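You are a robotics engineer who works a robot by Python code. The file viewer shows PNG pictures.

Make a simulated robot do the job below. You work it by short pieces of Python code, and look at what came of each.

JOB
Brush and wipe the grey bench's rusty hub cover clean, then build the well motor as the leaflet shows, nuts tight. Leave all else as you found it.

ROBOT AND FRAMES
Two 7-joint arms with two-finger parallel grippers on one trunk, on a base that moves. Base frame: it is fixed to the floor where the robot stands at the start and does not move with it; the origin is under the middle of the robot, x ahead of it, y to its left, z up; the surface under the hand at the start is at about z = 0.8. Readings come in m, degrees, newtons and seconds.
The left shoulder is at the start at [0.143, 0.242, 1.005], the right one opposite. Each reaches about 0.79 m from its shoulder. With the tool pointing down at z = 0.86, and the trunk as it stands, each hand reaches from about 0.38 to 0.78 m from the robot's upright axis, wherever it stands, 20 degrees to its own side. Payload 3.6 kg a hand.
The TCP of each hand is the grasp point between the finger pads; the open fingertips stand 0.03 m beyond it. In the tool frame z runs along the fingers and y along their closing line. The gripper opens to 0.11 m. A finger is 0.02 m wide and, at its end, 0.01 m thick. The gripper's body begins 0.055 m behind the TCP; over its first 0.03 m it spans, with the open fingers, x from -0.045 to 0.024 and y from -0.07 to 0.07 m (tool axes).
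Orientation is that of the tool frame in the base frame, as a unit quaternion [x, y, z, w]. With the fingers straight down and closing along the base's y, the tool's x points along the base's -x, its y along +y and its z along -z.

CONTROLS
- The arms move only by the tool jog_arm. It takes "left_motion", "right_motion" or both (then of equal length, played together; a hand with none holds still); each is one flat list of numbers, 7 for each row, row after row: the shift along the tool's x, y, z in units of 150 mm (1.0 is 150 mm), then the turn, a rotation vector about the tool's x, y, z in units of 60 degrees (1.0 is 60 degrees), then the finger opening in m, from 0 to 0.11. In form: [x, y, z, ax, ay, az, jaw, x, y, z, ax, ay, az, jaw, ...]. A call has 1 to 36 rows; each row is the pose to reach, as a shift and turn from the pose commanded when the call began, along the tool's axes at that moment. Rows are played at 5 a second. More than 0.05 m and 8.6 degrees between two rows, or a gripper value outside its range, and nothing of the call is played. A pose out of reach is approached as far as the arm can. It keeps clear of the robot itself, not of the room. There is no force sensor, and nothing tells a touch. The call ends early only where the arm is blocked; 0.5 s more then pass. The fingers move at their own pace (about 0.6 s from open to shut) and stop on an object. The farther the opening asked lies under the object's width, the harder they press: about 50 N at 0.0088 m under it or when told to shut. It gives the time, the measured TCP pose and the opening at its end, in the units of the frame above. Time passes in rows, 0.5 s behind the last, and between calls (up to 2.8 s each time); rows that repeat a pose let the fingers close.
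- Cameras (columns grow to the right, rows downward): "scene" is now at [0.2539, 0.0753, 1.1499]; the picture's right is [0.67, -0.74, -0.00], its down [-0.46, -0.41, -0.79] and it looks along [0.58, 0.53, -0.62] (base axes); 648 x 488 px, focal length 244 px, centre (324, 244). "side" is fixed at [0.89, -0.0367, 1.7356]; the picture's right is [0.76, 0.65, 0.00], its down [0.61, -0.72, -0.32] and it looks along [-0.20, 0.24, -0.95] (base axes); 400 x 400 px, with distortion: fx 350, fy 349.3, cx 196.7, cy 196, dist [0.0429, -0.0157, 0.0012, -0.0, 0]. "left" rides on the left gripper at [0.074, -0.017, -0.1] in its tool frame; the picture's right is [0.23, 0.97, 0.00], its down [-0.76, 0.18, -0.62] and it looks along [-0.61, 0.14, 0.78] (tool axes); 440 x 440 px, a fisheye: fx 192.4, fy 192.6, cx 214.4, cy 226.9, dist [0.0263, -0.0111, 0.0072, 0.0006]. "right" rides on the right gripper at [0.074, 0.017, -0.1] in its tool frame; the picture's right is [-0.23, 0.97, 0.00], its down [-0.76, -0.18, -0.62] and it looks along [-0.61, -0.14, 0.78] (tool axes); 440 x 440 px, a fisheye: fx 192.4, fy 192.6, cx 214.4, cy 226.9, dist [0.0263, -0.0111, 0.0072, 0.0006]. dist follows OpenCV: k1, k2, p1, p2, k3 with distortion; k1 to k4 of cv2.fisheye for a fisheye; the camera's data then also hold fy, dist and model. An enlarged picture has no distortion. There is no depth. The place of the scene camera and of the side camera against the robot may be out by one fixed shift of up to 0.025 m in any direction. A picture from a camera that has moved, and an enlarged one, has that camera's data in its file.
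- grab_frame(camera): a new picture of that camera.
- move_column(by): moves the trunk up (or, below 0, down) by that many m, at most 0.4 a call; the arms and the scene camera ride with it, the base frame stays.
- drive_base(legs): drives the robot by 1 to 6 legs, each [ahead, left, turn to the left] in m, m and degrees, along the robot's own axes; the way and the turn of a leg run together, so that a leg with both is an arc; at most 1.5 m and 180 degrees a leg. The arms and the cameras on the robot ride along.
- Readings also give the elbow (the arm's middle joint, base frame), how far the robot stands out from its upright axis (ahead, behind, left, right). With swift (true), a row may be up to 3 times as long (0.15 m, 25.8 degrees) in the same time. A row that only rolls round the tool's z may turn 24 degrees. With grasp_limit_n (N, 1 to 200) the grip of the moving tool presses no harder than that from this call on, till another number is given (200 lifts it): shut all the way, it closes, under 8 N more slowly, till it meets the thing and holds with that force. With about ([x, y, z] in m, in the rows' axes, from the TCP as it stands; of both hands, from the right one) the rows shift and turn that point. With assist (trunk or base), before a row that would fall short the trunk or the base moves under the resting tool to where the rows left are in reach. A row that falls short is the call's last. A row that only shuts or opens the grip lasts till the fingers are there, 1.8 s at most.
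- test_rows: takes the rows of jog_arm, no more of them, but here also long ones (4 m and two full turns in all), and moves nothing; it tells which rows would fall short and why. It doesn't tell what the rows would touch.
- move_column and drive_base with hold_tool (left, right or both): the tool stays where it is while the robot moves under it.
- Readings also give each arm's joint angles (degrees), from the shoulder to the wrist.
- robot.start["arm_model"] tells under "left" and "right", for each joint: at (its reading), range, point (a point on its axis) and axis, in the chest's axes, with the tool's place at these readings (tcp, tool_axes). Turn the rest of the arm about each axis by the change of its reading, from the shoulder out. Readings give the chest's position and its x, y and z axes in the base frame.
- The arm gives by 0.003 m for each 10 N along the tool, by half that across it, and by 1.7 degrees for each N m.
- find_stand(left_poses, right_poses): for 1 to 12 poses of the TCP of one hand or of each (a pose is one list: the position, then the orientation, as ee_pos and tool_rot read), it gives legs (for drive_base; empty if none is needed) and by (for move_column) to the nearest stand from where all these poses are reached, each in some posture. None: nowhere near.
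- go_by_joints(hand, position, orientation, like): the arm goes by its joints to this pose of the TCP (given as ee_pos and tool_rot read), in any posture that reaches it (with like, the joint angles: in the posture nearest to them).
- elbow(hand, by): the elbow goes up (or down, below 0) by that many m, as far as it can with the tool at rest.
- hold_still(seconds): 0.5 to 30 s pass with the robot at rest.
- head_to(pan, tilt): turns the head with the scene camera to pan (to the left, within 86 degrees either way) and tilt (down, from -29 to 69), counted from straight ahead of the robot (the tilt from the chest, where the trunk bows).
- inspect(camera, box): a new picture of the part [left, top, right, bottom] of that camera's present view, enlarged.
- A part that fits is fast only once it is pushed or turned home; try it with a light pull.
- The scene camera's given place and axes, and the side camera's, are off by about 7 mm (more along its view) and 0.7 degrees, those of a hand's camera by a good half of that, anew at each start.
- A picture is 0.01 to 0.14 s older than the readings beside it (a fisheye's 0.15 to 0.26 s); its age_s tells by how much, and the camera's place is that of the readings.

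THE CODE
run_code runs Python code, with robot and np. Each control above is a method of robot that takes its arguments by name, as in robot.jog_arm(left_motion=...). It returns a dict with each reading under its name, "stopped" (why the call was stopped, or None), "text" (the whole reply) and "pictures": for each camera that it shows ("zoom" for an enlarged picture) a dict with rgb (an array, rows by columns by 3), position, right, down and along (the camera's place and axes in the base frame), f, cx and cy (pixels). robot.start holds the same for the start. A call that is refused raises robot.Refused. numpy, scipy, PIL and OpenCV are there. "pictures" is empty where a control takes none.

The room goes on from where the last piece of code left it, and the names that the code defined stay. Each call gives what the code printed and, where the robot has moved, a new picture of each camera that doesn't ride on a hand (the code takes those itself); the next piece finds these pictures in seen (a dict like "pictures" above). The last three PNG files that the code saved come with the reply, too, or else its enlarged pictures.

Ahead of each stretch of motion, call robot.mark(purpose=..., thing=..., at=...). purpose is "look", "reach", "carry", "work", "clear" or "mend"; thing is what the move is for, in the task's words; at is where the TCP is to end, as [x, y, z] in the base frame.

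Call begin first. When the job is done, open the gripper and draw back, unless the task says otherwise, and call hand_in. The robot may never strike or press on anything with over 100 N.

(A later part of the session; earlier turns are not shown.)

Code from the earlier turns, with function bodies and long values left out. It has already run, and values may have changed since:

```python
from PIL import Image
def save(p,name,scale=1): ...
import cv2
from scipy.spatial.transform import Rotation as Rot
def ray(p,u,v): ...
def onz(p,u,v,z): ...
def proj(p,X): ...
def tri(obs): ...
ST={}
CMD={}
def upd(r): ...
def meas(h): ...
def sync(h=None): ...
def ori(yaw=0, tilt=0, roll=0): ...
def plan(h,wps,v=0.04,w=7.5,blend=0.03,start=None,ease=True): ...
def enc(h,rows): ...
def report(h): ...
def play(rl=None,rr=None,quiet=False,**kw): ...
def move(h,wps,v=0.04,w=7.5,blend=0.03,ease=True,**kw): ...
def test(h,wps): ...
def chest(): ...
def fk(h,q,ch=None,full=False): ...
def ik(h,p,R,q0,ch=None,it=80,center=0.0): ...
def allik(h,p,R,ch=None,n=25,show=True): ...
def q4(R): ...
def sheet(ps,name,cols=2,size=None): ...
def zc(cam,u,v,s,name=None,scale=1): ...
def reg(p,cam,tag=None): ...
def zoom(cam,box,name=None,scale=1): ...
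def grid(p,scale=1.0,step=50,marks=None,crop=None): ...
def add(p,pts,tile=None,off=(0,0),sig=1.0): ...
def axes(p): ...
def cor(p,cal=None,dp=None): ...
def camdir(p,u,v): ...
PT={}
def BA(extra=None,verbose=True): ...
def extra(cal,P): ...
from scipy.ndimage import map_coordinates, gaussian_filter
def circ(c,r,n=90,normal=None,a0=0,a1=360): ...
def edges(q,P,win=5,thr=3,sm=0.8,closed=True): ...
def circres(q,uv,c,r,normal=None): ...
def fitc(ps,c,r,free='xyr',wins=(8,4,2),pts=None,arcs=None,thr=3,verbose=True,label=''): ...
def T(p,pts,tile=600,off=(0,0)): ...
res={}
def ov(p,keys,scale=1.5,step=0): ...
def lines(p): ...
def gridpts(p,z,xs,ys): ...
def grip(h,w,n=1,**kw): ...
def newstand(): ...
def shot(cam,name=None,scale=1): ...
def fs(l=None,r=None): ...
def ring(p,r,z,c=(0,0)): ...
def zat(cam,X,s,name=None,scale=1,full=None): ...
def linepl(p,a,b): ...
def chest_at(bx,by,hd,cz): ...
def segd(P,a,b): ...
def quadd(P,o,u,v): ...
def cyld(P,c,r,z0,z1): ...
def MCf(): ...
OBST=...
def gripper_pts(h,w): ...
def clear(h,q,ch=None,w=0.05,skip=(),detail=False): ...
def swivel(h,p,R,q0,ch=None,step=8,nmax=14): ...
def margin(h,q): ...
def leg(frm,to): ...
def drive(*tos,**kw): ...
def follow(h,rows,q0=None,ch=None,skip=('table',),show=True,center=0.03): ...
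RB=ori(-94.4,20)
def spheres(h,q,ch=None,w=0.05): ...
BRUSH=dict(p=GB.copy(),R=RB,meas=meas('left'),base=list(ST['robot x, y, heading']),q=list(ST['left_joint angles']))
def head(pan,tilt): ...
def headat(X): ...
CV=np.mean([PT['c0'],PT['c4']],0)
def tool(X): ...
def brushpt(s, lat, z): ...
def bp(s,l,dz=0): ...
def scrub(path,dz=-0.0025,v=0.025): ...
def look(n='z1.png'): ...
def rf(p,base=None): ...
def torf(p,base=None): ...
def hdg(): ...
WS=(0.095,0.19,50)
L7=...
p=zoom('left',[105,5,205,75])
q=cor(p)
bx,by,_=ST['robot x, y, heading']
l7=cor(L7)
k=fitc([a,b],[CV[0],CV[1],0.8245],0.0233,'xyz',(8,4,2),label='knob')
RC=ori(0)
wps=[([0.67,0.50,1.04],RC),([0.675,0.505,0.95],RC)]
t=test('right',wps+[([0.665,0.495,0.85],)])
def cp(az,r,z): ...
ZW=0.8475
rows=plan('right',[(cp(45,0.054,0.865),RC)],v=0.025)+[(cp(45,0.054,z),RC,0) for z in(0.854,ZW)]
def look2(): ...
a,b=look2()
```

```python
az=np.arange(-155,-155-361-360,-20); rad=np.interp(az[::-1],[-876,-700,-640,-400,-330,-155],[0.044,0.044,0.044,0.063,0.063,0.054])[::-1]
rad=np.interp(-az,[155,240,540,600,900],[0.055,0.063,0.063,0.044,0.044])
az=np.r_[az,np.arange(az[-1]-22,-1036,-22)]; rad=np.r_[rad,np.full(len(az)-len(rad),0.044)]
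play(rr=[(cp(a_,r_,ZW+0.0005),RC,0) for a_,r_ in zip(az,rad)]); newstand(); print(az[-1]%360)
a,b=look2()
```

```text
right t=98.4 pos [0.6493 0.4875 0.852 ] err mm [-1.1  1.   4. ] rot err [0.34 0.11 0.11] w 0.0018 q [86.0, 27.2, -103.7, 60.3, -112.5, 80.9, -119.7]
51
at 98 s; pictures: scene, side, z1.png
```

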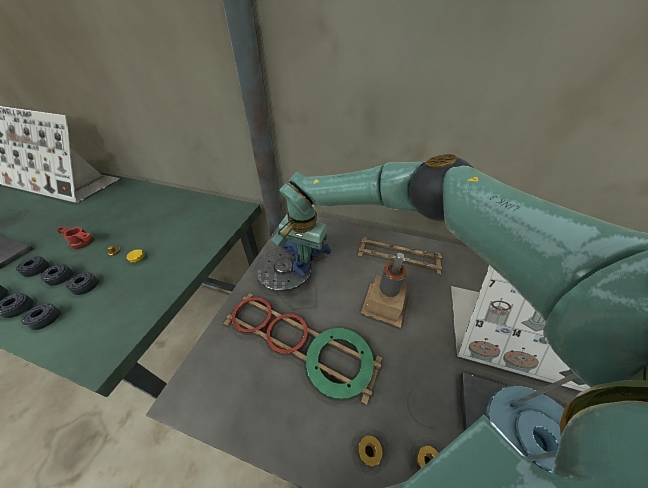

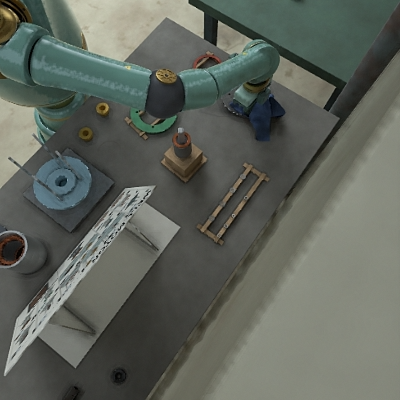

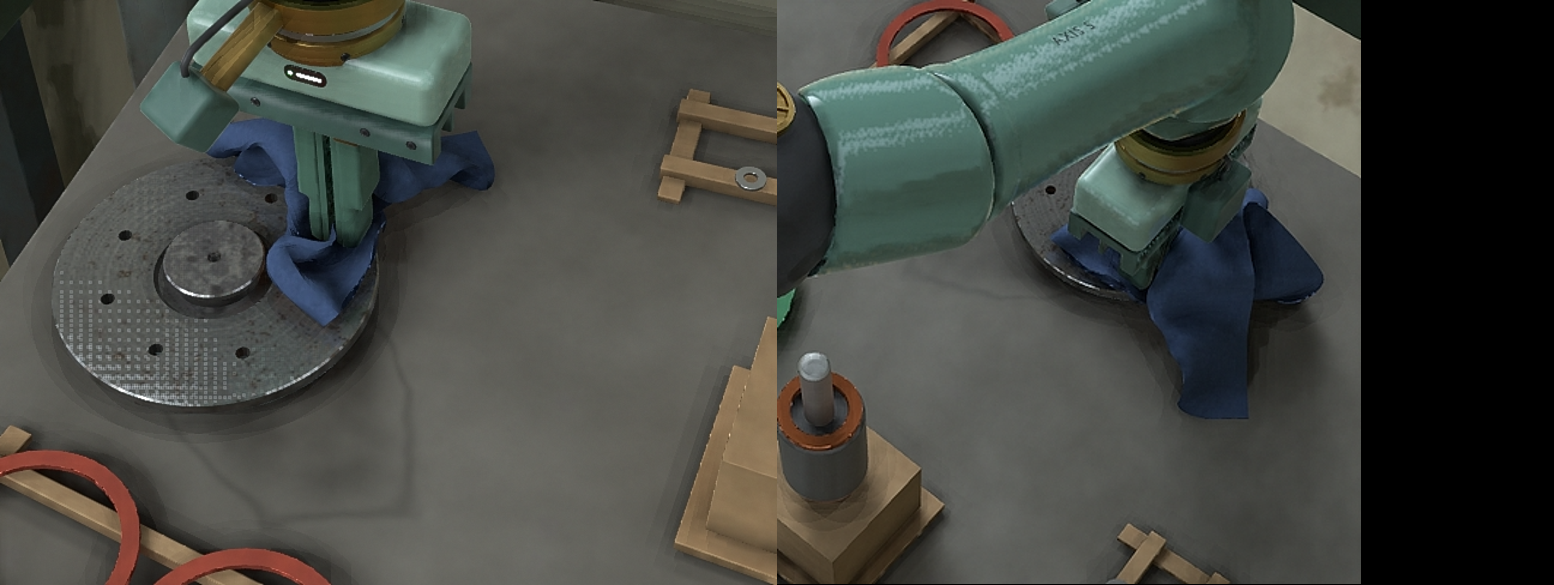

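```python
c=onz(cor(a),213/1.2,257/1.2,0.8245); print(c)
robot.mark(purpose='clear',thing='hub cover',at=[0.62,0.37,1.12])
move('right',[(CMD['right'][0]+[0.005,-0.005,0.17],),([0.62,0.39,1.17],)],blend=0.05); newstand()
CV[:2]=c[:2]
a=zat('scene',CV,70); b=zat('side',CV,66); sheet([grid(a,1.3,0),grid(b,1.58,0)],'z1.png',2)
k=fitc([a],[CV[0],CV[1],0.824],0.0233,'xy',(8,4,2),label='knob'); CV[:2]=k[0][:2]
```

```text
[0.6081 0.5339 0.8245]
right t=100.9 pos [0.6217 0.3896 1.1703] err mm [ 1.7 -0.4  0.3] rot err [0. 0. 0.] w 0.0018 q [128.1, 47.1, -106.5, 92.6, -108.8, 117.8, -126.8]
knob c [0.6079 0.5331 0.824 ] dia 0.0466  n [120] med px 0.18 inl 0.97
at 101 s; pictures: scene, side, z1.png
```

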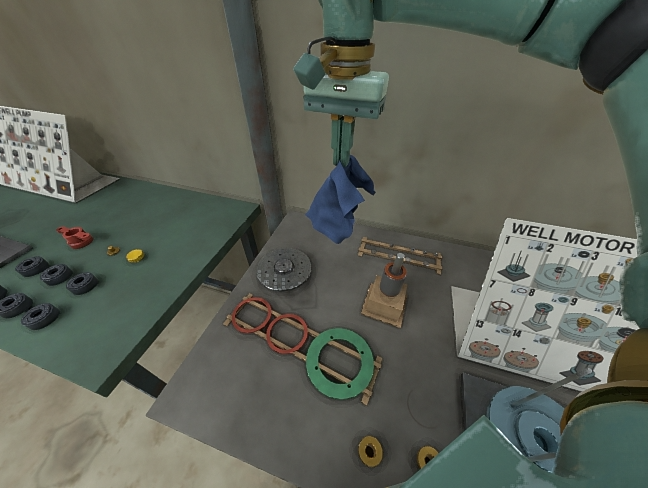

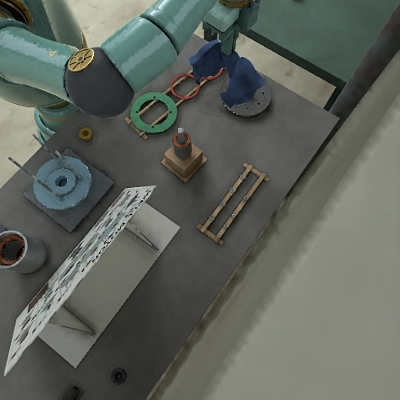

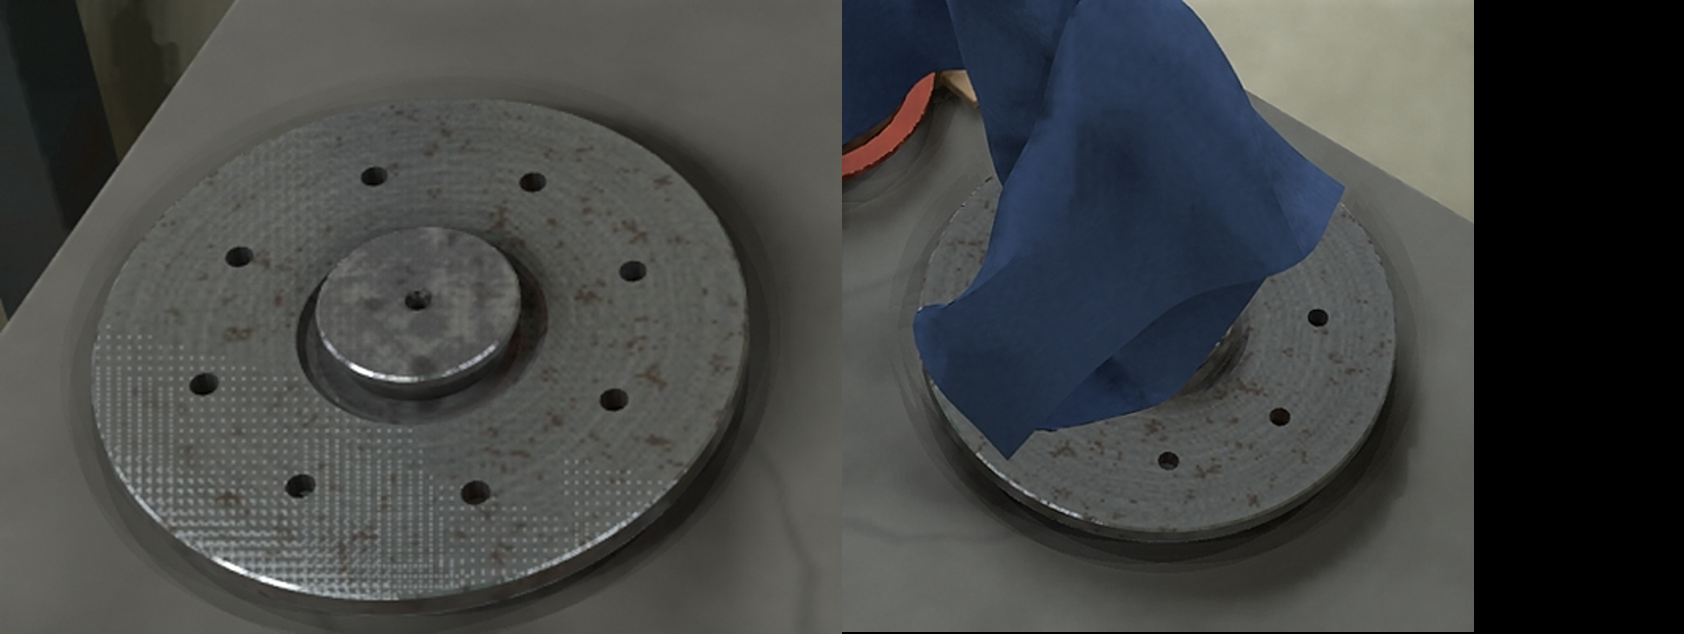

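```python
def rectify(p,c,half,z,n=400,yaw=0):
    g=np.linspace(-half,half,n); X,Y=np.meshgrid(g,g); d=Rot.from_euler('z',yaw,degrees=True)
    P=d.apply(np.stack([-Y.ravel(),-X.ravel(),0*X.ravel()],1))+[c[0],c[1],z]   # up = +x, left = +y
    uv=proj(p if p.get('raw') else cor(p),P).astype(np.float32).reshape(n,n,2)
    return cv2.remap(np.asarray(p['rgb']),uv[...,0],uv[...,1],cv2.INTER_CUBIC)
def redmap(im):
    f=gaussian_filter(im.astype(float),(1.5,1.5,0)); r=(f[...,0]-f[...,1])/(f.sum(2)/3+1)
    return cv2.applyColorMap(np.clip((r+0.05)*900,0,255).astype('uint8'),cv2.COLORMAP_JET)[...,::-1]
im=rectify(a,CV,0.08,0.8155,500); im2=rectify(b,CV,0.08,0.8155,500)
sheet([np.clip(im*1.5,0,255),redmap(im),redmap(im2)],'z1.png',3)
```

```text
at 101 s; pictures: z1.png
```

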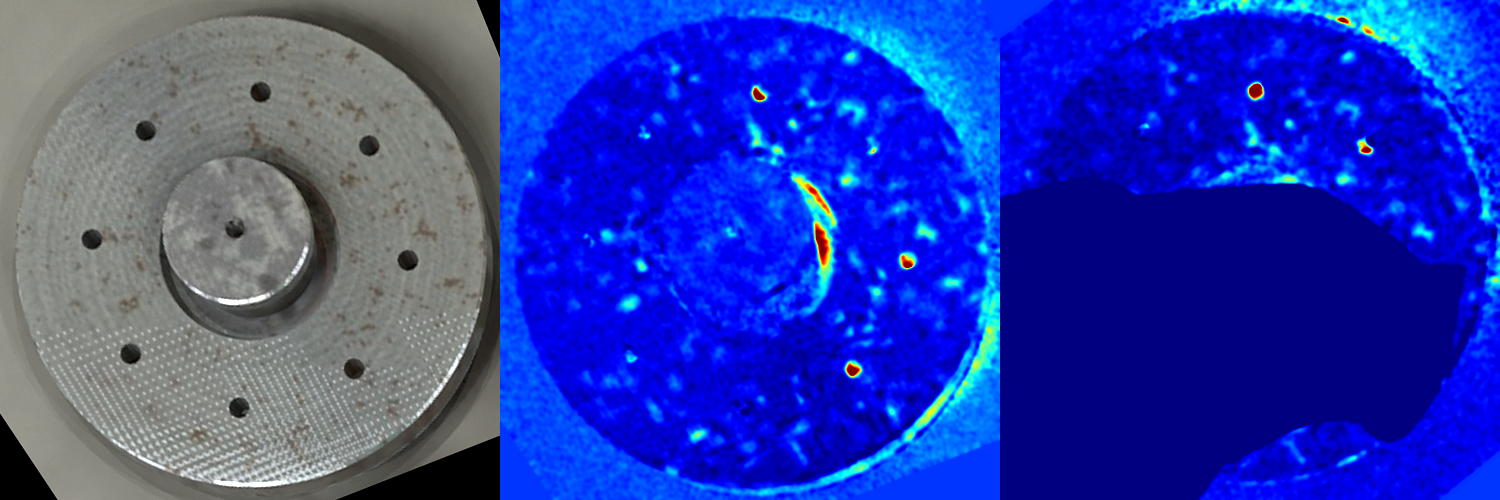

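```python
robot.mark(purpose='work',thing='hub cover',at=list(cp(0,0.048,0.85)))
Zl=ZW+0.002
wps=[(cp(-10,0.06,0.97),RC),(cp(0,0.05,0.866),RC)]
rows=plan('right',wps,blend=0.05)+[(cp(0,0.05,z),RC,0) for z in(0.855,Zl)]
rows+=[(cp(a_,0.05,Zl),RC,0) for a_ in (-22,-45,-68,-90,-112,-135)]+[(cp(a_,0.042,Zl),RC,0) for a_ in (-115,-90,-65,-40,-15,-40,-65,-90,-110,-90,-65)]
follow('right',rows); t=test('right',wps)
if 'every' in t['text']:
    play(rr=rows)
    robot.mark(purpose='clear',thing='hub cover',at=[0.55,0.38,1.22])
    move('right',[(CMD['right'][0]+[0.005,-0.005,0.18],),(rf([0.455,-0.2,1.23]),)],blend=0.06); newstand()
    a=zat('scene',CV,80); b=zat('side',CV,74)
    k=fitc([a],[CV[0],CV[1],0.824],0.0233,'xy',(20,8,4,2),label='knob'); CV[:2]=k[0][:2]
    im=rectify(a,CV,0.08,0.8155,500); im2=rectify(b,CV,0.08,0.8155,500)
    sheet([np.clip(im*1.5,0,255),redmap(im),np.clip(im2*1.5,0,255)],'z1.png',3)
```

```text
end q [  87.   25. -106.   63. -112.   80. -115.] min margin 32 max err 0.0000 {}
every row is in reach
right t=107.2 pos [0.6249 0.4949 0.8522] err mm [-0.7 -0.1  2.7] rot err [0.   0.11 0.  ] w 0.0018 q [86.3, 26.1, -104.3, 63.9, -113.8, 81.2, -114.7]
right t=110.1 pos [0.5379 0.4039 1.2302] err mm [-0.4 -1.3  0.2] rot err [0.   0.   0.11] w 0.0018 q [134.0, 40.1, -101.4, 96.9, -103.7, 123.5, -117.2]
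knob c [0.6072 0.536  0.824 ] dia 0.0466  n [120] med px 0.16 inl 0.99
at 110 s; pictures: scene, side, z1.png
```

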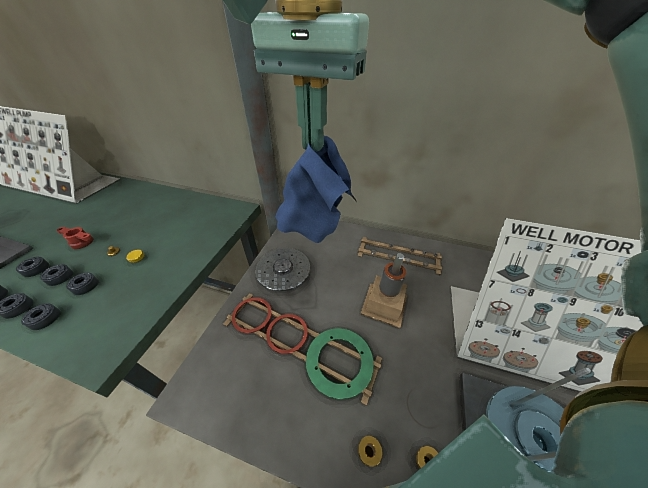

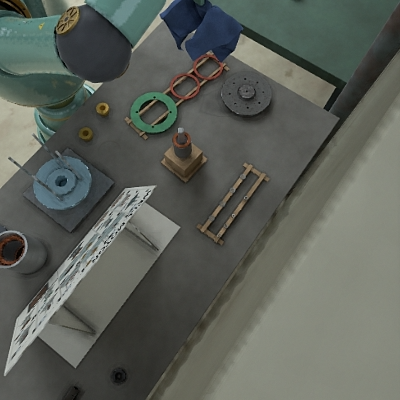

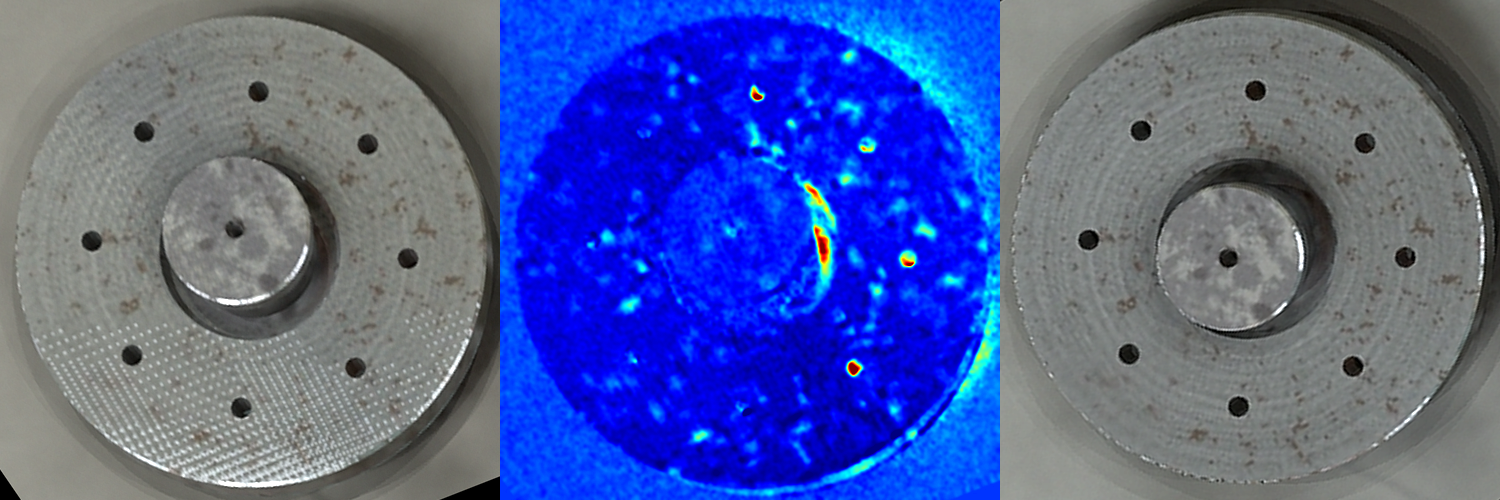

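```python
robot.mark(purpose='carry',thing='brush',at=list(BRUSH['meas'][0]))
drive((0.117,-0.029,-61))
print(CMD['left'][0],CMD['right'][0])
pb_=BRUSH['meas'][0]+[0.001,0,0]
wps=[(pb_+[0.003,0.003,0.25],RB),(pb_+[0,0,0.012],RB)]
rows=plan('left',wps,blend=0.04); follow('left',rows,center=0); test('left',wps)
```

```text
legs [[   0.056   -0.252 -110.5  ]] -> [0.1221, -0.0269, -59.5] stopped None t 115.2
[ 0.8073 -0.0749  1.1647] [ 0.1795 -0.518   1.2302]
end q [ 12.  82. -28.  86. -98.  59. 121.] min margin 32 max err 0.0000 {'leaf': (0.028, 0.016), 'wall': (0.032, 0.059)}
every row is in reach
at 115 s; pictures: scene, side
```

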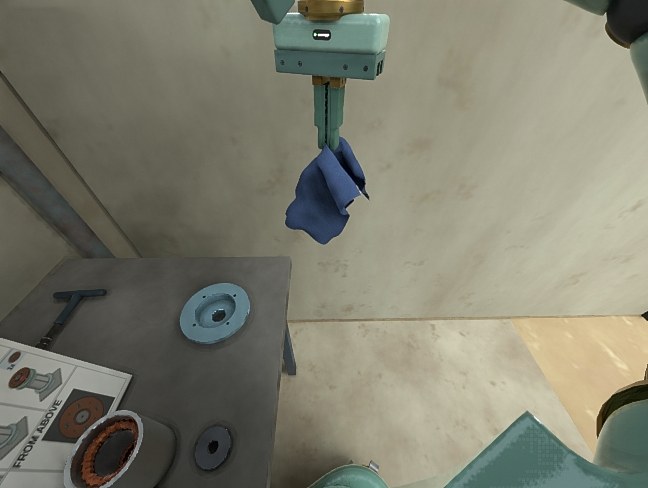

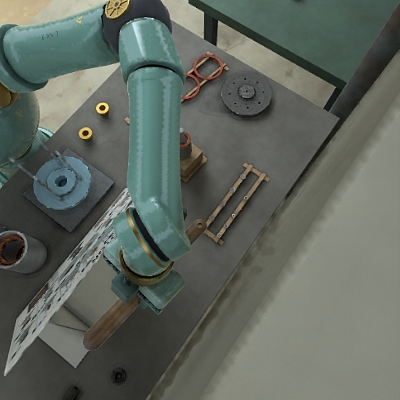

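```python
play(rl=plan('left',[(pb_+[0.003,0.003,0.25],RB),(pb_+[0,0,0.05],RB)],blend=0.04))
rows=plan('left',[(pb_+[0,0,0.008],RB)],v=0.022,ease=False)+[(pb_+[0,0,0.0005],RB,0.0)]
q=follow('left',rows,center=0); c=clear('left',q,detail=True)['leaf'][1]
if c>0.005:
    play(rl=rows)
    robot.mark(purpose='clear',thing='brush',at=[0.78,-0.07,1.15])
    p0=CMD['left'][0]
    play(rl=[(p0,RB,0.055),(p0,RB,0.055)]+[(p0+[0,0,z],RB,0.055) for z in(0.015,0.045,0.08)]); newstand()
    L8=shot('left'); Z8=zat('left',PT['seal'],60,full=L8)
    sheet([grid(L8,1.5,0),grid(Z8,1.5,0,[proj(cor(Z8),circ([0.846,-0.272,0.808],0.015,30))])],'z1.png')
```

```text
left t=119.2 pos [ 0.795  -0.1046  0.898 ] err mm [-2.9 -0.3 -0.1] rot err [ 0.03 -0.12  0.47] w 0.0293 q [11.1, 89.4, -28.0, 90.4, -92.2, 58.4, 122.9]
end q [ 12.  80. -29.  84. -99.  59. 120.] min margin 51 max err 0.0000 {'leaf': (0.064, 0.007), 'wall': (0.041, 0.067)}
left t=120.1 pos [ 0.7983 -0.1046  0.8484] err mm [ 0.4 -0.3 -0.2] rot err [ 0.11 -0.23  0.32] w 0.0293 q [12.5, 80.9, -29.2, 84.9, -98.6, 58.7, 121.1]
left t=121.8 pos [ 0.798  -0.1041  0.9278] err mm [ 0.1  0.2 -0.8] rot err [ 0.19 -0.08 -0.2 ] w 0.055 q [11.9, 93.4, -27.3, 92.1, -89.3, 60.4, 122.0]
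at 122 s; pictures: scene, side, z1.png
```

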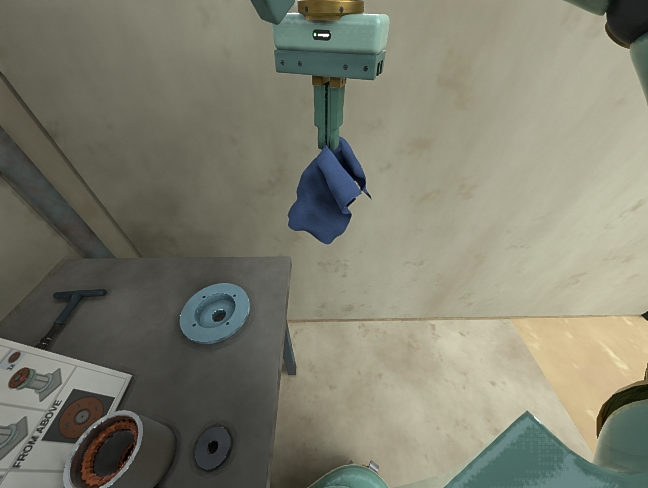

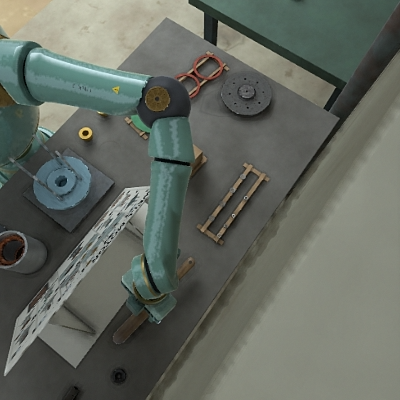

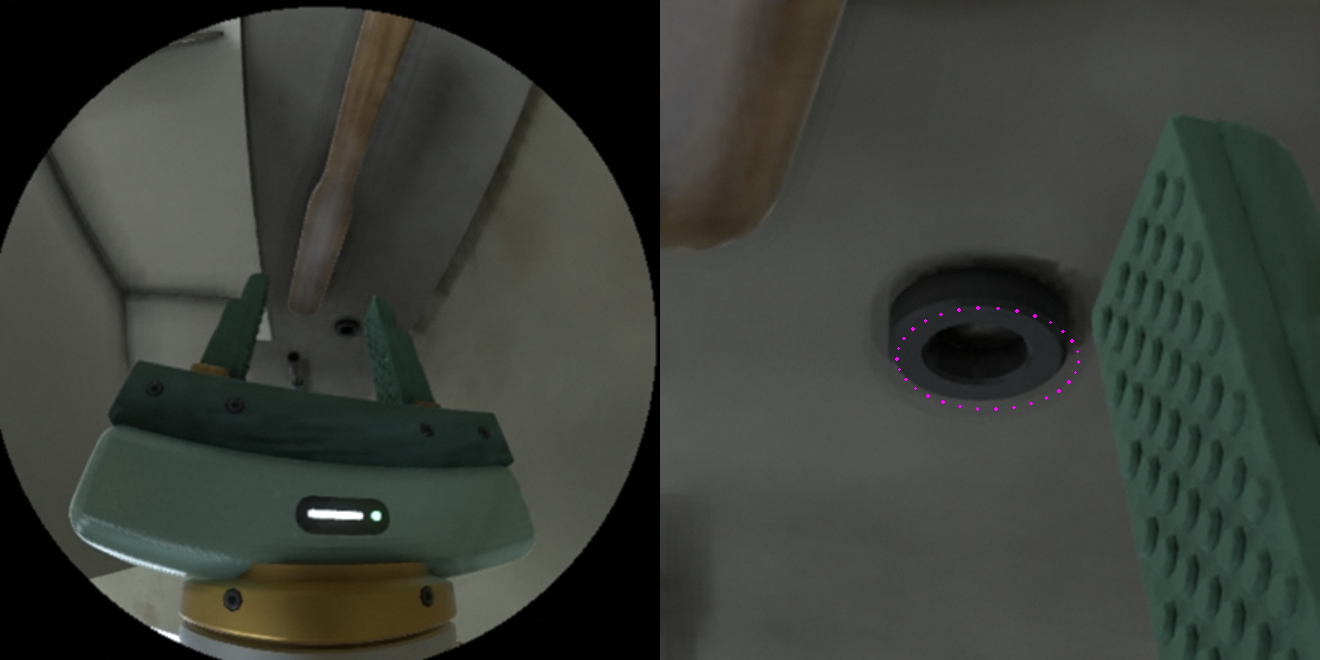

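```python
add(Z8,dict(seal=(975-660,352)),660,(0,0),1.5); BA(extra,False); print('seal',PT['seal'],'MC',MCf())
print('right leg',onz(cor(shot('scene')),291,373,0))
def side(az,T): return ori(az+180,-T)
def gripper_pts(h,w):
    sy=-1 if h=='left' else 1; S=[]
    for s in(-1,1):
        for x in(-0.007,0,0.007):
            for z in np.arange(0.027,-0.056,-0.004):
                th=0.010 if z>0.005 else 0.0148
                S+=[(x,s*(w/2+0.003),z,0.003),(x,s*(w/2+th-0.003),z,0.003)]
    for x in(-0.021,0,0.021):
        for y in np.arange(-0.067,0.068,0.0048):
            for z in(-0.058,-0.082): S.append((x,y,z,0.003))
    for y in np.arange(-0.018,0.019,0.006):
        for z in(-0.058,-0.082,-0.1): S.append((-0.042,y,z,0.003))
    for y in np.arange(-0.05,0.051,0.025): S.append((0,y,-0.095,0.024))
    S+=[(0,0,-0.125,0.04),(0,0,-0.155,0.042),(0.06,0.01*sy,-0.13,0.012)]
    al=np.array([-0.61,-0.14*sy,0.78]); rt=np.array([-0.23*sy,0.97,0]); dn=np.cross(al,rt); c=np.array([0.074,0.017*sy,-0.1])
    for a_ in(-0.003,-0.033):
        for u in np.linspace(-0.017,0.017,6):
            for v in(-0.017,0,0.017): S.append(tuple(c+a_*al+u*rt+v*dn)+(0.003,))
    return np.array(S)
OBST['wall']=lambda P:0.93-0.068*P[:,1]-P[:,0]
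OBST['wrench']=lambda P:np.minimum(segd(P,[0.786,-0.352,0.809],[0.813,-0.52,0.809]),segd(P,[0.748,-0.529,0.809],[0.873,-0.513,0.809]))-0.009
OBST['brush']=lambda P:segd(P,[0.81,0.05,0.825],[0.791,-0.215,0.825])-0.016
OBST['bell']=lambda P:cyld(P,[0.43,-0.473],0.075,0.8,0.841)
def study(h,p,R,base,cz=1.21,w=0.03,n=14,skip=('table',)):
    ch=chest_at(*base,cz)
    for q,m,e in allik(h,p,R,ch,n,False)[:4]:
        print('  ',np.round(q),'m %.0f'%m,'elbow',np.round(e,2),{k:v for k,v in clear(h,q,ch,w,skip,True).items() if min(v)<0.04})
MC=MCf(); SE=np.r_[PT['seal'][:2],0.806]
def tcp_for(part,R,off): return np.array(part)-R.apply(off)
R=side(83,64); print('seal pick'); study('right',tcp_for(SE,R,[-0.007,0,0.025]),R,(0.135,-0.25,55))
for az,base in((48,(0.0,0,0)),(48,(0.0,-0.1,0)),(93,(0.0,0,0)),(93,(0.08,-0.1,20))):
    R=side(az,64); print('seal in',az,base); study('right',tcp_for([MC[0],MC[1],0.868],R,[-0.007,0,0.025]),R,base)
for az,base in((-42,(0.0,0,0)),(-42,(0.0,0.1,0))):
    R=side(az,70); print('bush in',az,base); study('left',tcp_for([MC[0],MC[1],0.868],R,[-0.007,0,0.023]),R,base,w=0.038)
    print('bush pick'); study('left',tcp_for([0.333,0.127,0.818],R,[-0.007,0,0.023]),R,base,w=0.038)
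```

```text
seal [ 0.844  -0.2708  0.8063] MC [ 0.4121 -0.0217  1.0298]
right leg [ 0.3532 -0.6103  0.    ]
seal pick
   [  -8.   48.   25.   57.  -80.   77. -120.] m 52 elbow [ 0.55 -0.49  1.01] {'wrench': (0.01, 0.042), 'brush': (0.037, 0.195)}
   [  37.   25.   93.   57.  152.  141. -165.] m 7 elbow [ 0.58 -0.32  0.97] {'leaf': (0.136, -0.037), 'wrench': (0.01, 0.042), 'brush': (0.037, 0.159)}
seal in 48 (0.0, 0, 0)
   [  45.   45.  -85.  124.   -0.  -43. -107.] m 20 elbow [ 0.22 -0.44  1.02] {'studs': (0.005, 0.089), 'flange': (0.004, 0.11)}
   [  64.   43. -106.  124.  146.   48.   72.] m 18 elbow [ 0.27 -0.44  1.07] {'studs': (0.005, 0.089), 'flange': (0.004, 0.11)}
   [-10.  -9. -11. 124.  53. -72. 152.] m 14 elbow [ 0.   -0.19  0.91] {'studs': (0.005, 0.089), 'flange': (0.004, 0.11)}
seal in 48 (0.0, -0.1, 0)
   [  47.   26.  -87.  115.    4.  -55. -104.] m 29 elbow [ 0.26 -0.45  0.98] {'studs': (0.005, 0.089), 'flange': (0.004, 0.11)}
   [  60.   25. -101.  115.  150.   58.   61.] m 14 elbow [ 0.3  -0.45  1.02] {'studs': (0.005, 0.089), 'flange': (0.004, 0.11)}
seal in 93 (0.0, 0, 0)
   [ 38.  37. -55. 100. -94.  59. -82.] m 44 elbow [ 0.21 -0.41  0.99] {'studs': (0.003, 0.107), 'flange': (0.004, 0.11), 'stator': (0.004, 0.01)}
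   [ 27.  28. -36. 100. 111. -76. 136.] m 36 elbow [ 0.18 -0.37  0.95] {'studs': (0.003, 0.107), 'flange': (0.004, 0.11), 'stator': (0.004, 0.011)}
   [  97.   31. -139.  100. -134.  -31.   37.] m 8 elbow [ 0.34 -0.39  1.19] {'studs': (0.003, 0.107), 'flange': (0.004, 0.11), 'stator': (0.004, 0.01)}
seal in 93 (0.08, -0.1, 20)
   [   7.   42.  -39.  126. -127.   45.  -49.] m 18 elbow [ 0.31 -0.48  0.96] {'studs': (0.003, 0.107), 'flange': (0.004, 0.11), 'stator': (0.004, 0.01)}
   [ -7.  16. -14. 126.  84. -78. 148.] m 18 elbow [ 0.21 -0.4   0.91] {'studs': (0.003, 0.107), 'flange': (0.004, 0.11), 'stator': (0.004, 0.011)}
   [  44.   56.  -83.  126.   44.  -16. -172.] m 0 elbow [ 0.42 -0.49  1.05] {'studs': (0.003, 0.107), 'flange': (0.004, 0.11), 'stator': (0.004, 0.011)}
bush in -42 (0.0, 0, 0)
   [  35.   34.  -79.  120.  -12.  -50. -102.] m 24 elbow [0.2  0.39 0.97] {'studs': (0.01, 0.096), 'flange': (0.004, 0.103)}
bush pick
   [-30.  14.  -5. 124.  77. -38. 124.] m 20 elbow [-0.09  0.32  0.95] {}
   [ -29.   22.  -10.  124. -123.   30.  -66.] m 20 elbow [-0.08  0.35  0.95] {}
bush in -42 (0.0, 0.1, 0)
   [  39.   16.  -83.  108.  -10.  -58. -100.] m 36 elbow [0.23 0.4  0.95] {'studs': (0.01, 0.096), 'flange': (0.004, 0.103)}
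bush pick
   [-28.  -1. -16. 122.  56. -39. 128.] m 22 elbow [-0.09  0.33  0.94] {}
   [ -28.    1.  -17.  122. -145.   37.  -69.] m 19 elbow [-0.09  0.34  0.94] {}
at 122 s; pictures: none, as the robot has not moved
```

```python
p0=CMD['left'][0]
lw=[([0.80,-0.10,1.15],RB,0.06),(rf([0.40,0.40,1.17]),ori(hdg()-120,0),0.06)]
rl=plan('left',lw,blend=0.04); follow('left',rl); t=test('left',lw)
if 'every' in t['text']:
    play(rl=rl)
    robot.mark(purpose='carry',thing='cloth',at=[0.645,-0.535,0.85])
    drive((0.13,-0.22,-6))
    print(CMD['right'][0])
    wps=[([0.635,-0.53,1.0],ori(-85)),([0.645,-0.535,0.85],ori(-90))]
    follow('right',plan('right',wps,blend=0.06)); test('right',wps)
```

```text
end q [ -2. 129.  10. 108. -81.  93.  53.] min margin 18 max err 0.0000 {'leaf': (0.033, 0.078), 'wall': (0.059, 0.08)}
every row is in reach
left t=126.1 pos [ 0.6696 -0.1672  1.1715] err mm [-0.5  0.4  1.5] rot err [-0.11 -0.23 -0.14] w 0.059 q [-1.1, 130.3, 8.6, 108.6, -79.4, 91.3, 52.9]
legs [[ 0.115 -0.164 53.4  ]] -> [0.1267, -0.2189, -5.8] stopped None t 129.0
[ 0.5578 -0.4628  1.2303]
end q [  86.   37. -104.   75. -116.   80.  -79.] min margin 38 max err 0.0000 {}
every row is in reach
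at 129 s; pictures: scene, side
```

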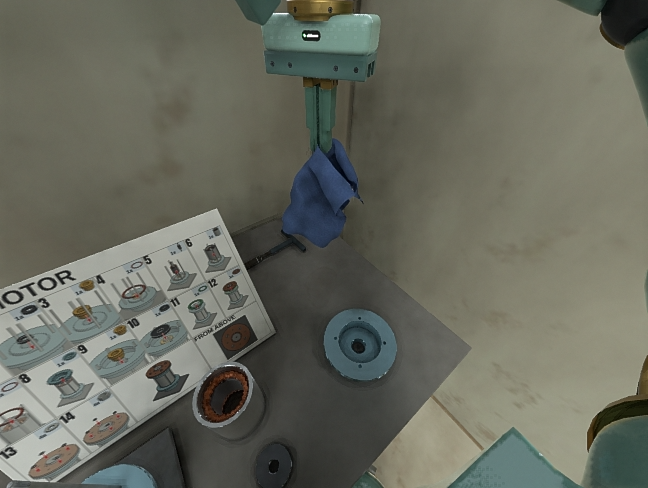

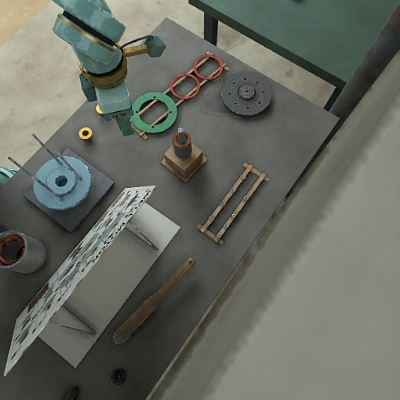

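```python
wps=[([0.615,-0.51,0.97],ori(-90)),([0.645,-0.535,0.85],ori(-90))]
rows=plan('right',wps,blend=0.05,v=0.035)+[(np.array([0.645,-0.535,0.838]),ori(-90),0.0)]
play(rr=rows)
robot.mark(purpose='clear',thing='cloth',at=[0.66,-0.52,0.96])
p0=CMD['right'][0]
play(rr=[(p0,ori(-90),0.07)]*3+[(p0+[0,0,z],ori(-90),0.07) for z in(0.015,0.045,0.085,0.12)]); newstand()
R5=shot('right','r.png',1.5)
```

```text
right t=133.3 pos [ 0.6452 -0.5361  0.8396] err mm [ 0.2 -1.1  1.6] rot err [ 0.    0.   -0.16] w 0.0018 q [84.6, 37.2, -103.9, 74.2, -116.7, 78.6, -79.0]
right t=135.8 pos [ 0.6462 -0.536   0.9586] err mm [ 1.2 -1.   0.6] rot err [ 0.    0.   -0.16] w 0.0702 q [98.9, 41.7, -104.0, 83.6, -114.8, 92.2, -81.9]
at 136 s; pictures: scene, side, r.png
```

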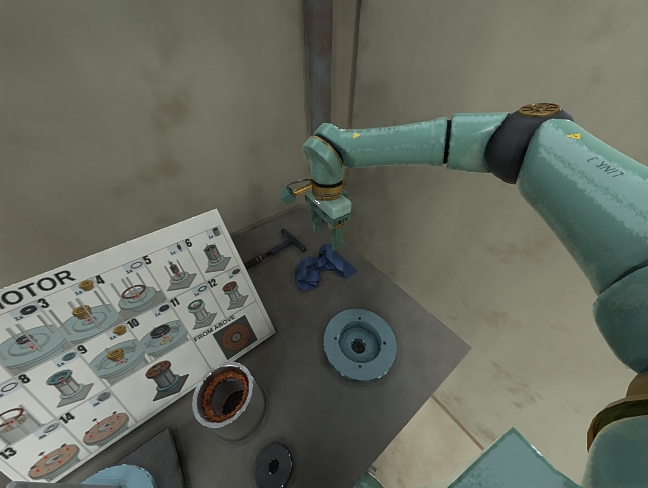

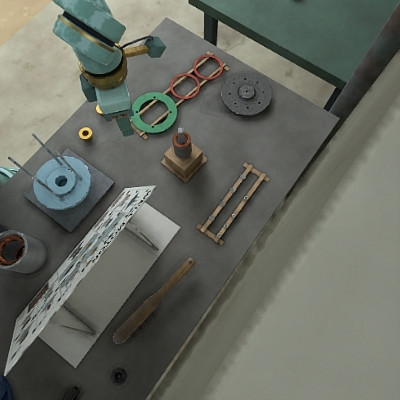

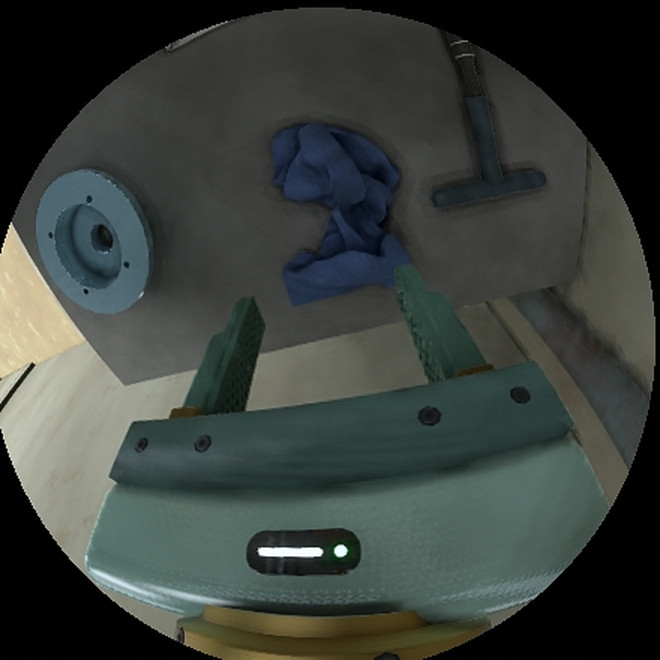

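```python
S6=shot('scene'); Z6={}
Z6['bell']=zat('right',[0.43,-0.473,0.84],100,full=R5); Z6['wr']=zat('right',[0.805,-0.48,0.81],130,full=R5)
Z6['sbell']=zat('scene',[0.43,-0.473,0.84],108,full=S6); Z6['sdisc']=zat('scene',[0.36,-0.24,0.81],80,full=S6)
allp=np.array(list(PT.values()))
sheet([grid(Z6[k],600/Z6[k]['rgb'].shape[1],0,[proj(cor(Z6[k]),allp)]) for k in ('bell','wr','sbell','sdisc')],'z1.png',2)
q=np.array(ST['right_joint angles']); b0=np.array(ST['robot x, y, heading']); SS=np.array([0.135,-0.24,55])
for s in np.linspace(0,1,12):
    ch=chest_at(*(b0+(SS-b0)*s),1.21); q=follow('right',[CMD['right']+(0.05,)],q,ch,show=(s in(0,1)))
RS=side(84,64); GS=tcp_for(SE,RS,[-0.007,0,0.025])
wps=[([0.78,-0.42,0.93],side(86,35),0.05),(GS+[0,-0.02,0.05],RS,0.05),(GS,RS,0.05)]
follow('right',plan('right',wps),q,ch)
```

```text
end q [  99.   41. -104.   84. -115.   93.  -82.] min margin 43 max err 0.0000 {}
end q [  92.  147. -102.  120. -120.   89.  -89.] min margin 0 max err 0.0051 {}
end q [ 170.  134. -147.   55.  -89.   84. -122.] min margin 0 max err 0.0356 {'leaf': (0.076, 0.122), 'strut': (0.063, 0.202), 'wall': (0.046, 0.091), 'wrench': (-0.0, 0.039), 'brush': (0.044, 0.215)}
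at 136 s; pictures: z1.png
```

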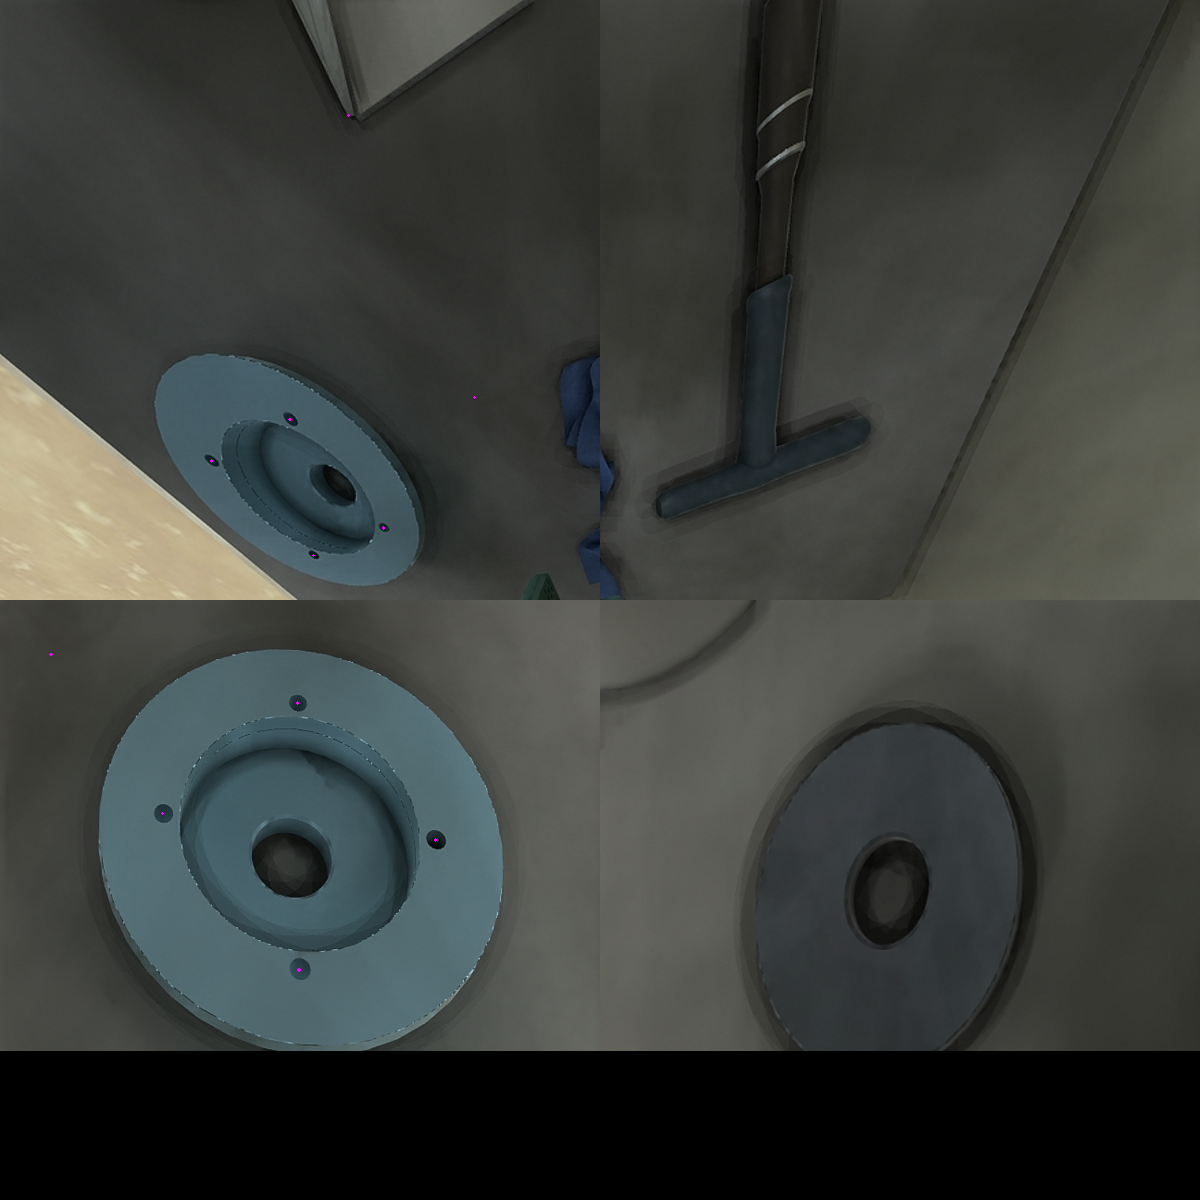

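```python
add(Z6['bell'],dict(e1=(290,419),e0=(211,460),e2=(383,527),e3=(314,554),lBR=(350,117)),600,sig=1.3)
add(Z6['sbell'],dict(e1=(163,813),e2=(298,703),e3=(436,840),e0=(300,969)),600,(0,600))
BA(extra,False)
res['disc']=fitc([Z6['sdisc']],[0.36,-0.24,0.81],0.028,'xyr',(4,2),[T(Z6['sdisc'],[(758,900),(800,780),(900,724),(990,780),(1018,880),(1000,970),(770,1000)],600,(600,600))],label='disc z=.81',thr=1)
b0=np.array(ST['robot x, y, heading']); SS=np.array([0.14,-0.245,38])
RS=side(84,64); GS=tcp_for(SE,RS,[-0.007,0,0.025])
for mid,Rm in (([0.70,-0.44,0.93],side(84,45)),([0.68,-0.44,0.93],side(84,55)),([0.66,-0.45,0.95],side(84,30))):
  for cen in (0,0.05):
    print(mid,cen); q=follow('right',plan('right',[(mid,Rm,0.05)]),center=cen)
    for s in np.linspace(0,1,12):
        ch=chest_at(*(b0+(SS-b0)*s),1.21); q=follow('right',[(np.array(mid),Rm,0.05)],q,ch,show=(s==1),center=cen)
    wps=[(GS+[-0.02,-0.07,0.08],RS,0.05),(GS+[0,-0.01,0.03],RS,0.05),(GS,RS,0.05)]
    follow('right',plan('right',wps,start=(np.array(mid),Rm)),q,ch,center=cen)
  test('right',[(mid,Rm)])
```

```text
disc z=.81 c [ 0.3575 -0.2361  0.81  ] dia 0.0562  n [80] med px 0.30 inl 0.84
[0.7, -0.44, 0.93] 0
end q [  77.   34.  -80.   60.  -81.   77. -100.] min margin 45 max err 0.0000 {}
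end q [  52.  108.  -88.  104.  -29.   42. -116.] min margin 39 max err 0.0000 {}
end q [  56.   60.  -89.   47.  -11.   63. -139.] min margin 33 max err 0.0000 {'leaf': (0.076, 0.133), 'strut': (0.058, 0.19), 'wall': (0.046, 0.089), 'wrench': (0.01, 0.043), 'brush': (0.031, 0.196)}
[0.7, -0.44, 0.93] 0.05
end q [  77.   34.  -79.   60.  -81.   77. -100.] min margin 45 max err 0.0000 {}
end q [  51.  108.  -87.  104.  -28.   42. -116.] min margin 39 max err 0.0000 {}
end q [  53.   60.  -83.   47.  -16.   63. -137.] min margin 35 max err 0.0000 {'leaf': (0.076, 0.134), 'strut': (0.058, 0.19), 'wall': (0.046, 0.089), 'wrench': (0.01, 0.043), 'brush': (0.031, 0.196)}
every row is in reach
[0.68, -0.44, 0.93] 0
end q [  71.   38.  -75.   64.  -73.   75. -106.] min margin 45 max err 0.0000 {'leaf': (0.073, 0.185)}
end q [  40.  108.  -86.  104.   -1.   48. -146.] min margin 26 max err 0.0000 {'leaf': (0.073, 0.215)}
end q [  48.   59.  -72.   47.  -24.   63. -133.] min margin 28 max err 0.0000 {'leaf': (0.066, 0.135), 'strut': (0.058, 0.19), 'wall': (0.046, 0.089), 'wrench': (0.01, 0.043), 'brush': (0.031, 0.196)}
[0.68, -0.44, 0.93] 0.05
end q [  71.   38.  -75.   64.  -73.   75. -106.] min margin 45 max err 0.0000 {'leaf': (0.073, 0.185)}
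end q [  40.  108.  -86.  104.   -1.   48. -146.] min margin 26 max err 0.0000 {'leaf': (0.073, 0.215)}
end q [  47.   59.  -71.   47.  -26.   63. -133.] min margin 28 max err 0.0000 {'leaf': (0.066, 0.136), 'strut': (0.058, 0.19), 'wall': (0.046, 0.089), 'wrench': (0.01, 0.043), 'brush': (0.031, 0.196)}
every row is in reach
[0.66, -0.45, 0.95] 0
end q [ 84.  42. -87.  80. -95.  77. -80.] min margin 45 max err 0.0000 {}
end q [ 73. 116. -94. 119. -77.  50. -75.] min margin 25 max err 0.0000 {}
end q [  71.   58. -121.   47.   12.   66. -150.] min margin 22 max err 0.0000 {'leaf': (0.067, 0.12), 'strut': (0.058, 0.19), 'wall': (0.046, 0.089), 'wrench': (0.01, 0.043), 'brush': (0.031, 0.196)}
[0.66, -0.45, 0.95] 0.05
end q [ 84.  42. -87.  80. -95.  77. -80.] min margin 45 max err 0.0000 {}
end q [ 70. 116. -92. 119. -75.  49. -75.] min margin 25 max err 0.0000 {}
end q [  63.   60. -105.   47.    0.   64. -144.] min margin 28 max err 0.0000 {'leaf': (0.067, 0.129), 'strut': (0.058, 0.19), 'wall': (0.046, 0.089), 'wrench': (0.01, 0.043), 'brush': (0.031, 0.196)}
every row is in reach
at 136 s; pictures: scene, side
```

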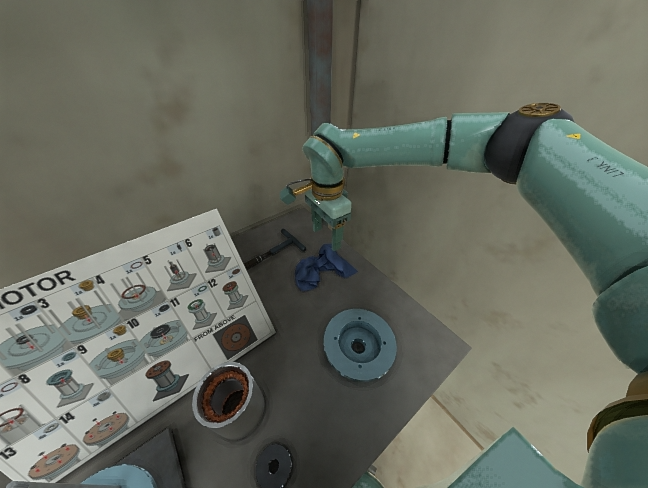

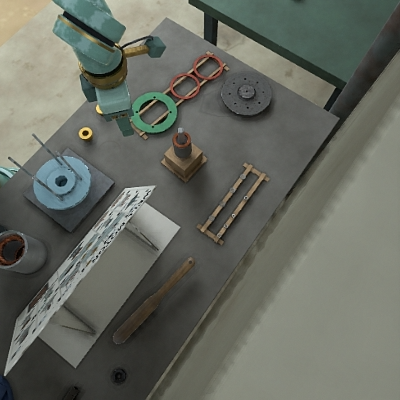

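```python
robot.mark(purpose='reach',thing='seal',at=list(GS))
move('right',[([0.70,-0.44,0.93],side(84,45),0.055)])
drive(SS,hold_tool='right'); report('right')
wps=[(GS+[-0.02,-0.07,0.085],RS,0.05),(GS+[0,-0.025,0.04],RS,0.05)]
rows=plan('right',wps); follow('right',rows+[(GS,RS,0.05)],center=0); t=test('right',wps+[(GS,)])
if 'every' in t['text']:
    play(rr=rows); newstand(); R7=shot('right','r.png',2)
    Z7=zat('right',[0.844,-0.271,0.807],74,full=R7); Z7d=zat('side',[0.844,-0.29,0.81],66)
    sheet([grid(Z7,1.5,0,[proj(cor(Z7),circ(PT['seal'],0.0148,30))]),grid(Z7d,1.65,0,[proj(cor(Z7d),circ(PT['seal'],0.0148,30))])],'z1.png')
```

```text
right t=137.9 pos [ 0.7013 -0.4404  0.9297] err mm [ 1.3 -0.4 -0.3] rot err [-0.15 -0.12  0.16] w 0.0549 q [76.6, 34.0, -79.4, 59.8, -81.6, 77.2, -100.2]
legs [[ 0.006 -0.03  43.9  ]] -> [0.1388, -0.2463, 37.8] stopped None t 144.6
right t=144.6 pos [ 0.7013 -0.4408  0.9298] err mm [0. 0. 0.] rot err [0. 0. 0.] w 0.0549 q [51.9, 108.0, -88.1, 104.1, -27.4, 42.2, -117.5]
end q [  55.   60.  -89.   47.  -11.   63. -139.] min margin 33 max err 0.0000 {'strut': (0.058, 0.19), 'wall': (0.046, 0.089), 'wrench': (0.01, 0.043), 'brush': (0.031, 0.196)}
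every row is in reach
right t=146.9 pos [ 0.8407 -0.3148  0.8622] err mm [-1.2  0.3 -1.1] rot err [-0.03  0.14 -0.03] w 0.0501 q [55.4, 68.5, -85.9, 56.7, -14.8, 61.0, -134.7]
at 147 s; pictures: scene, side, r.png, z1.png
```

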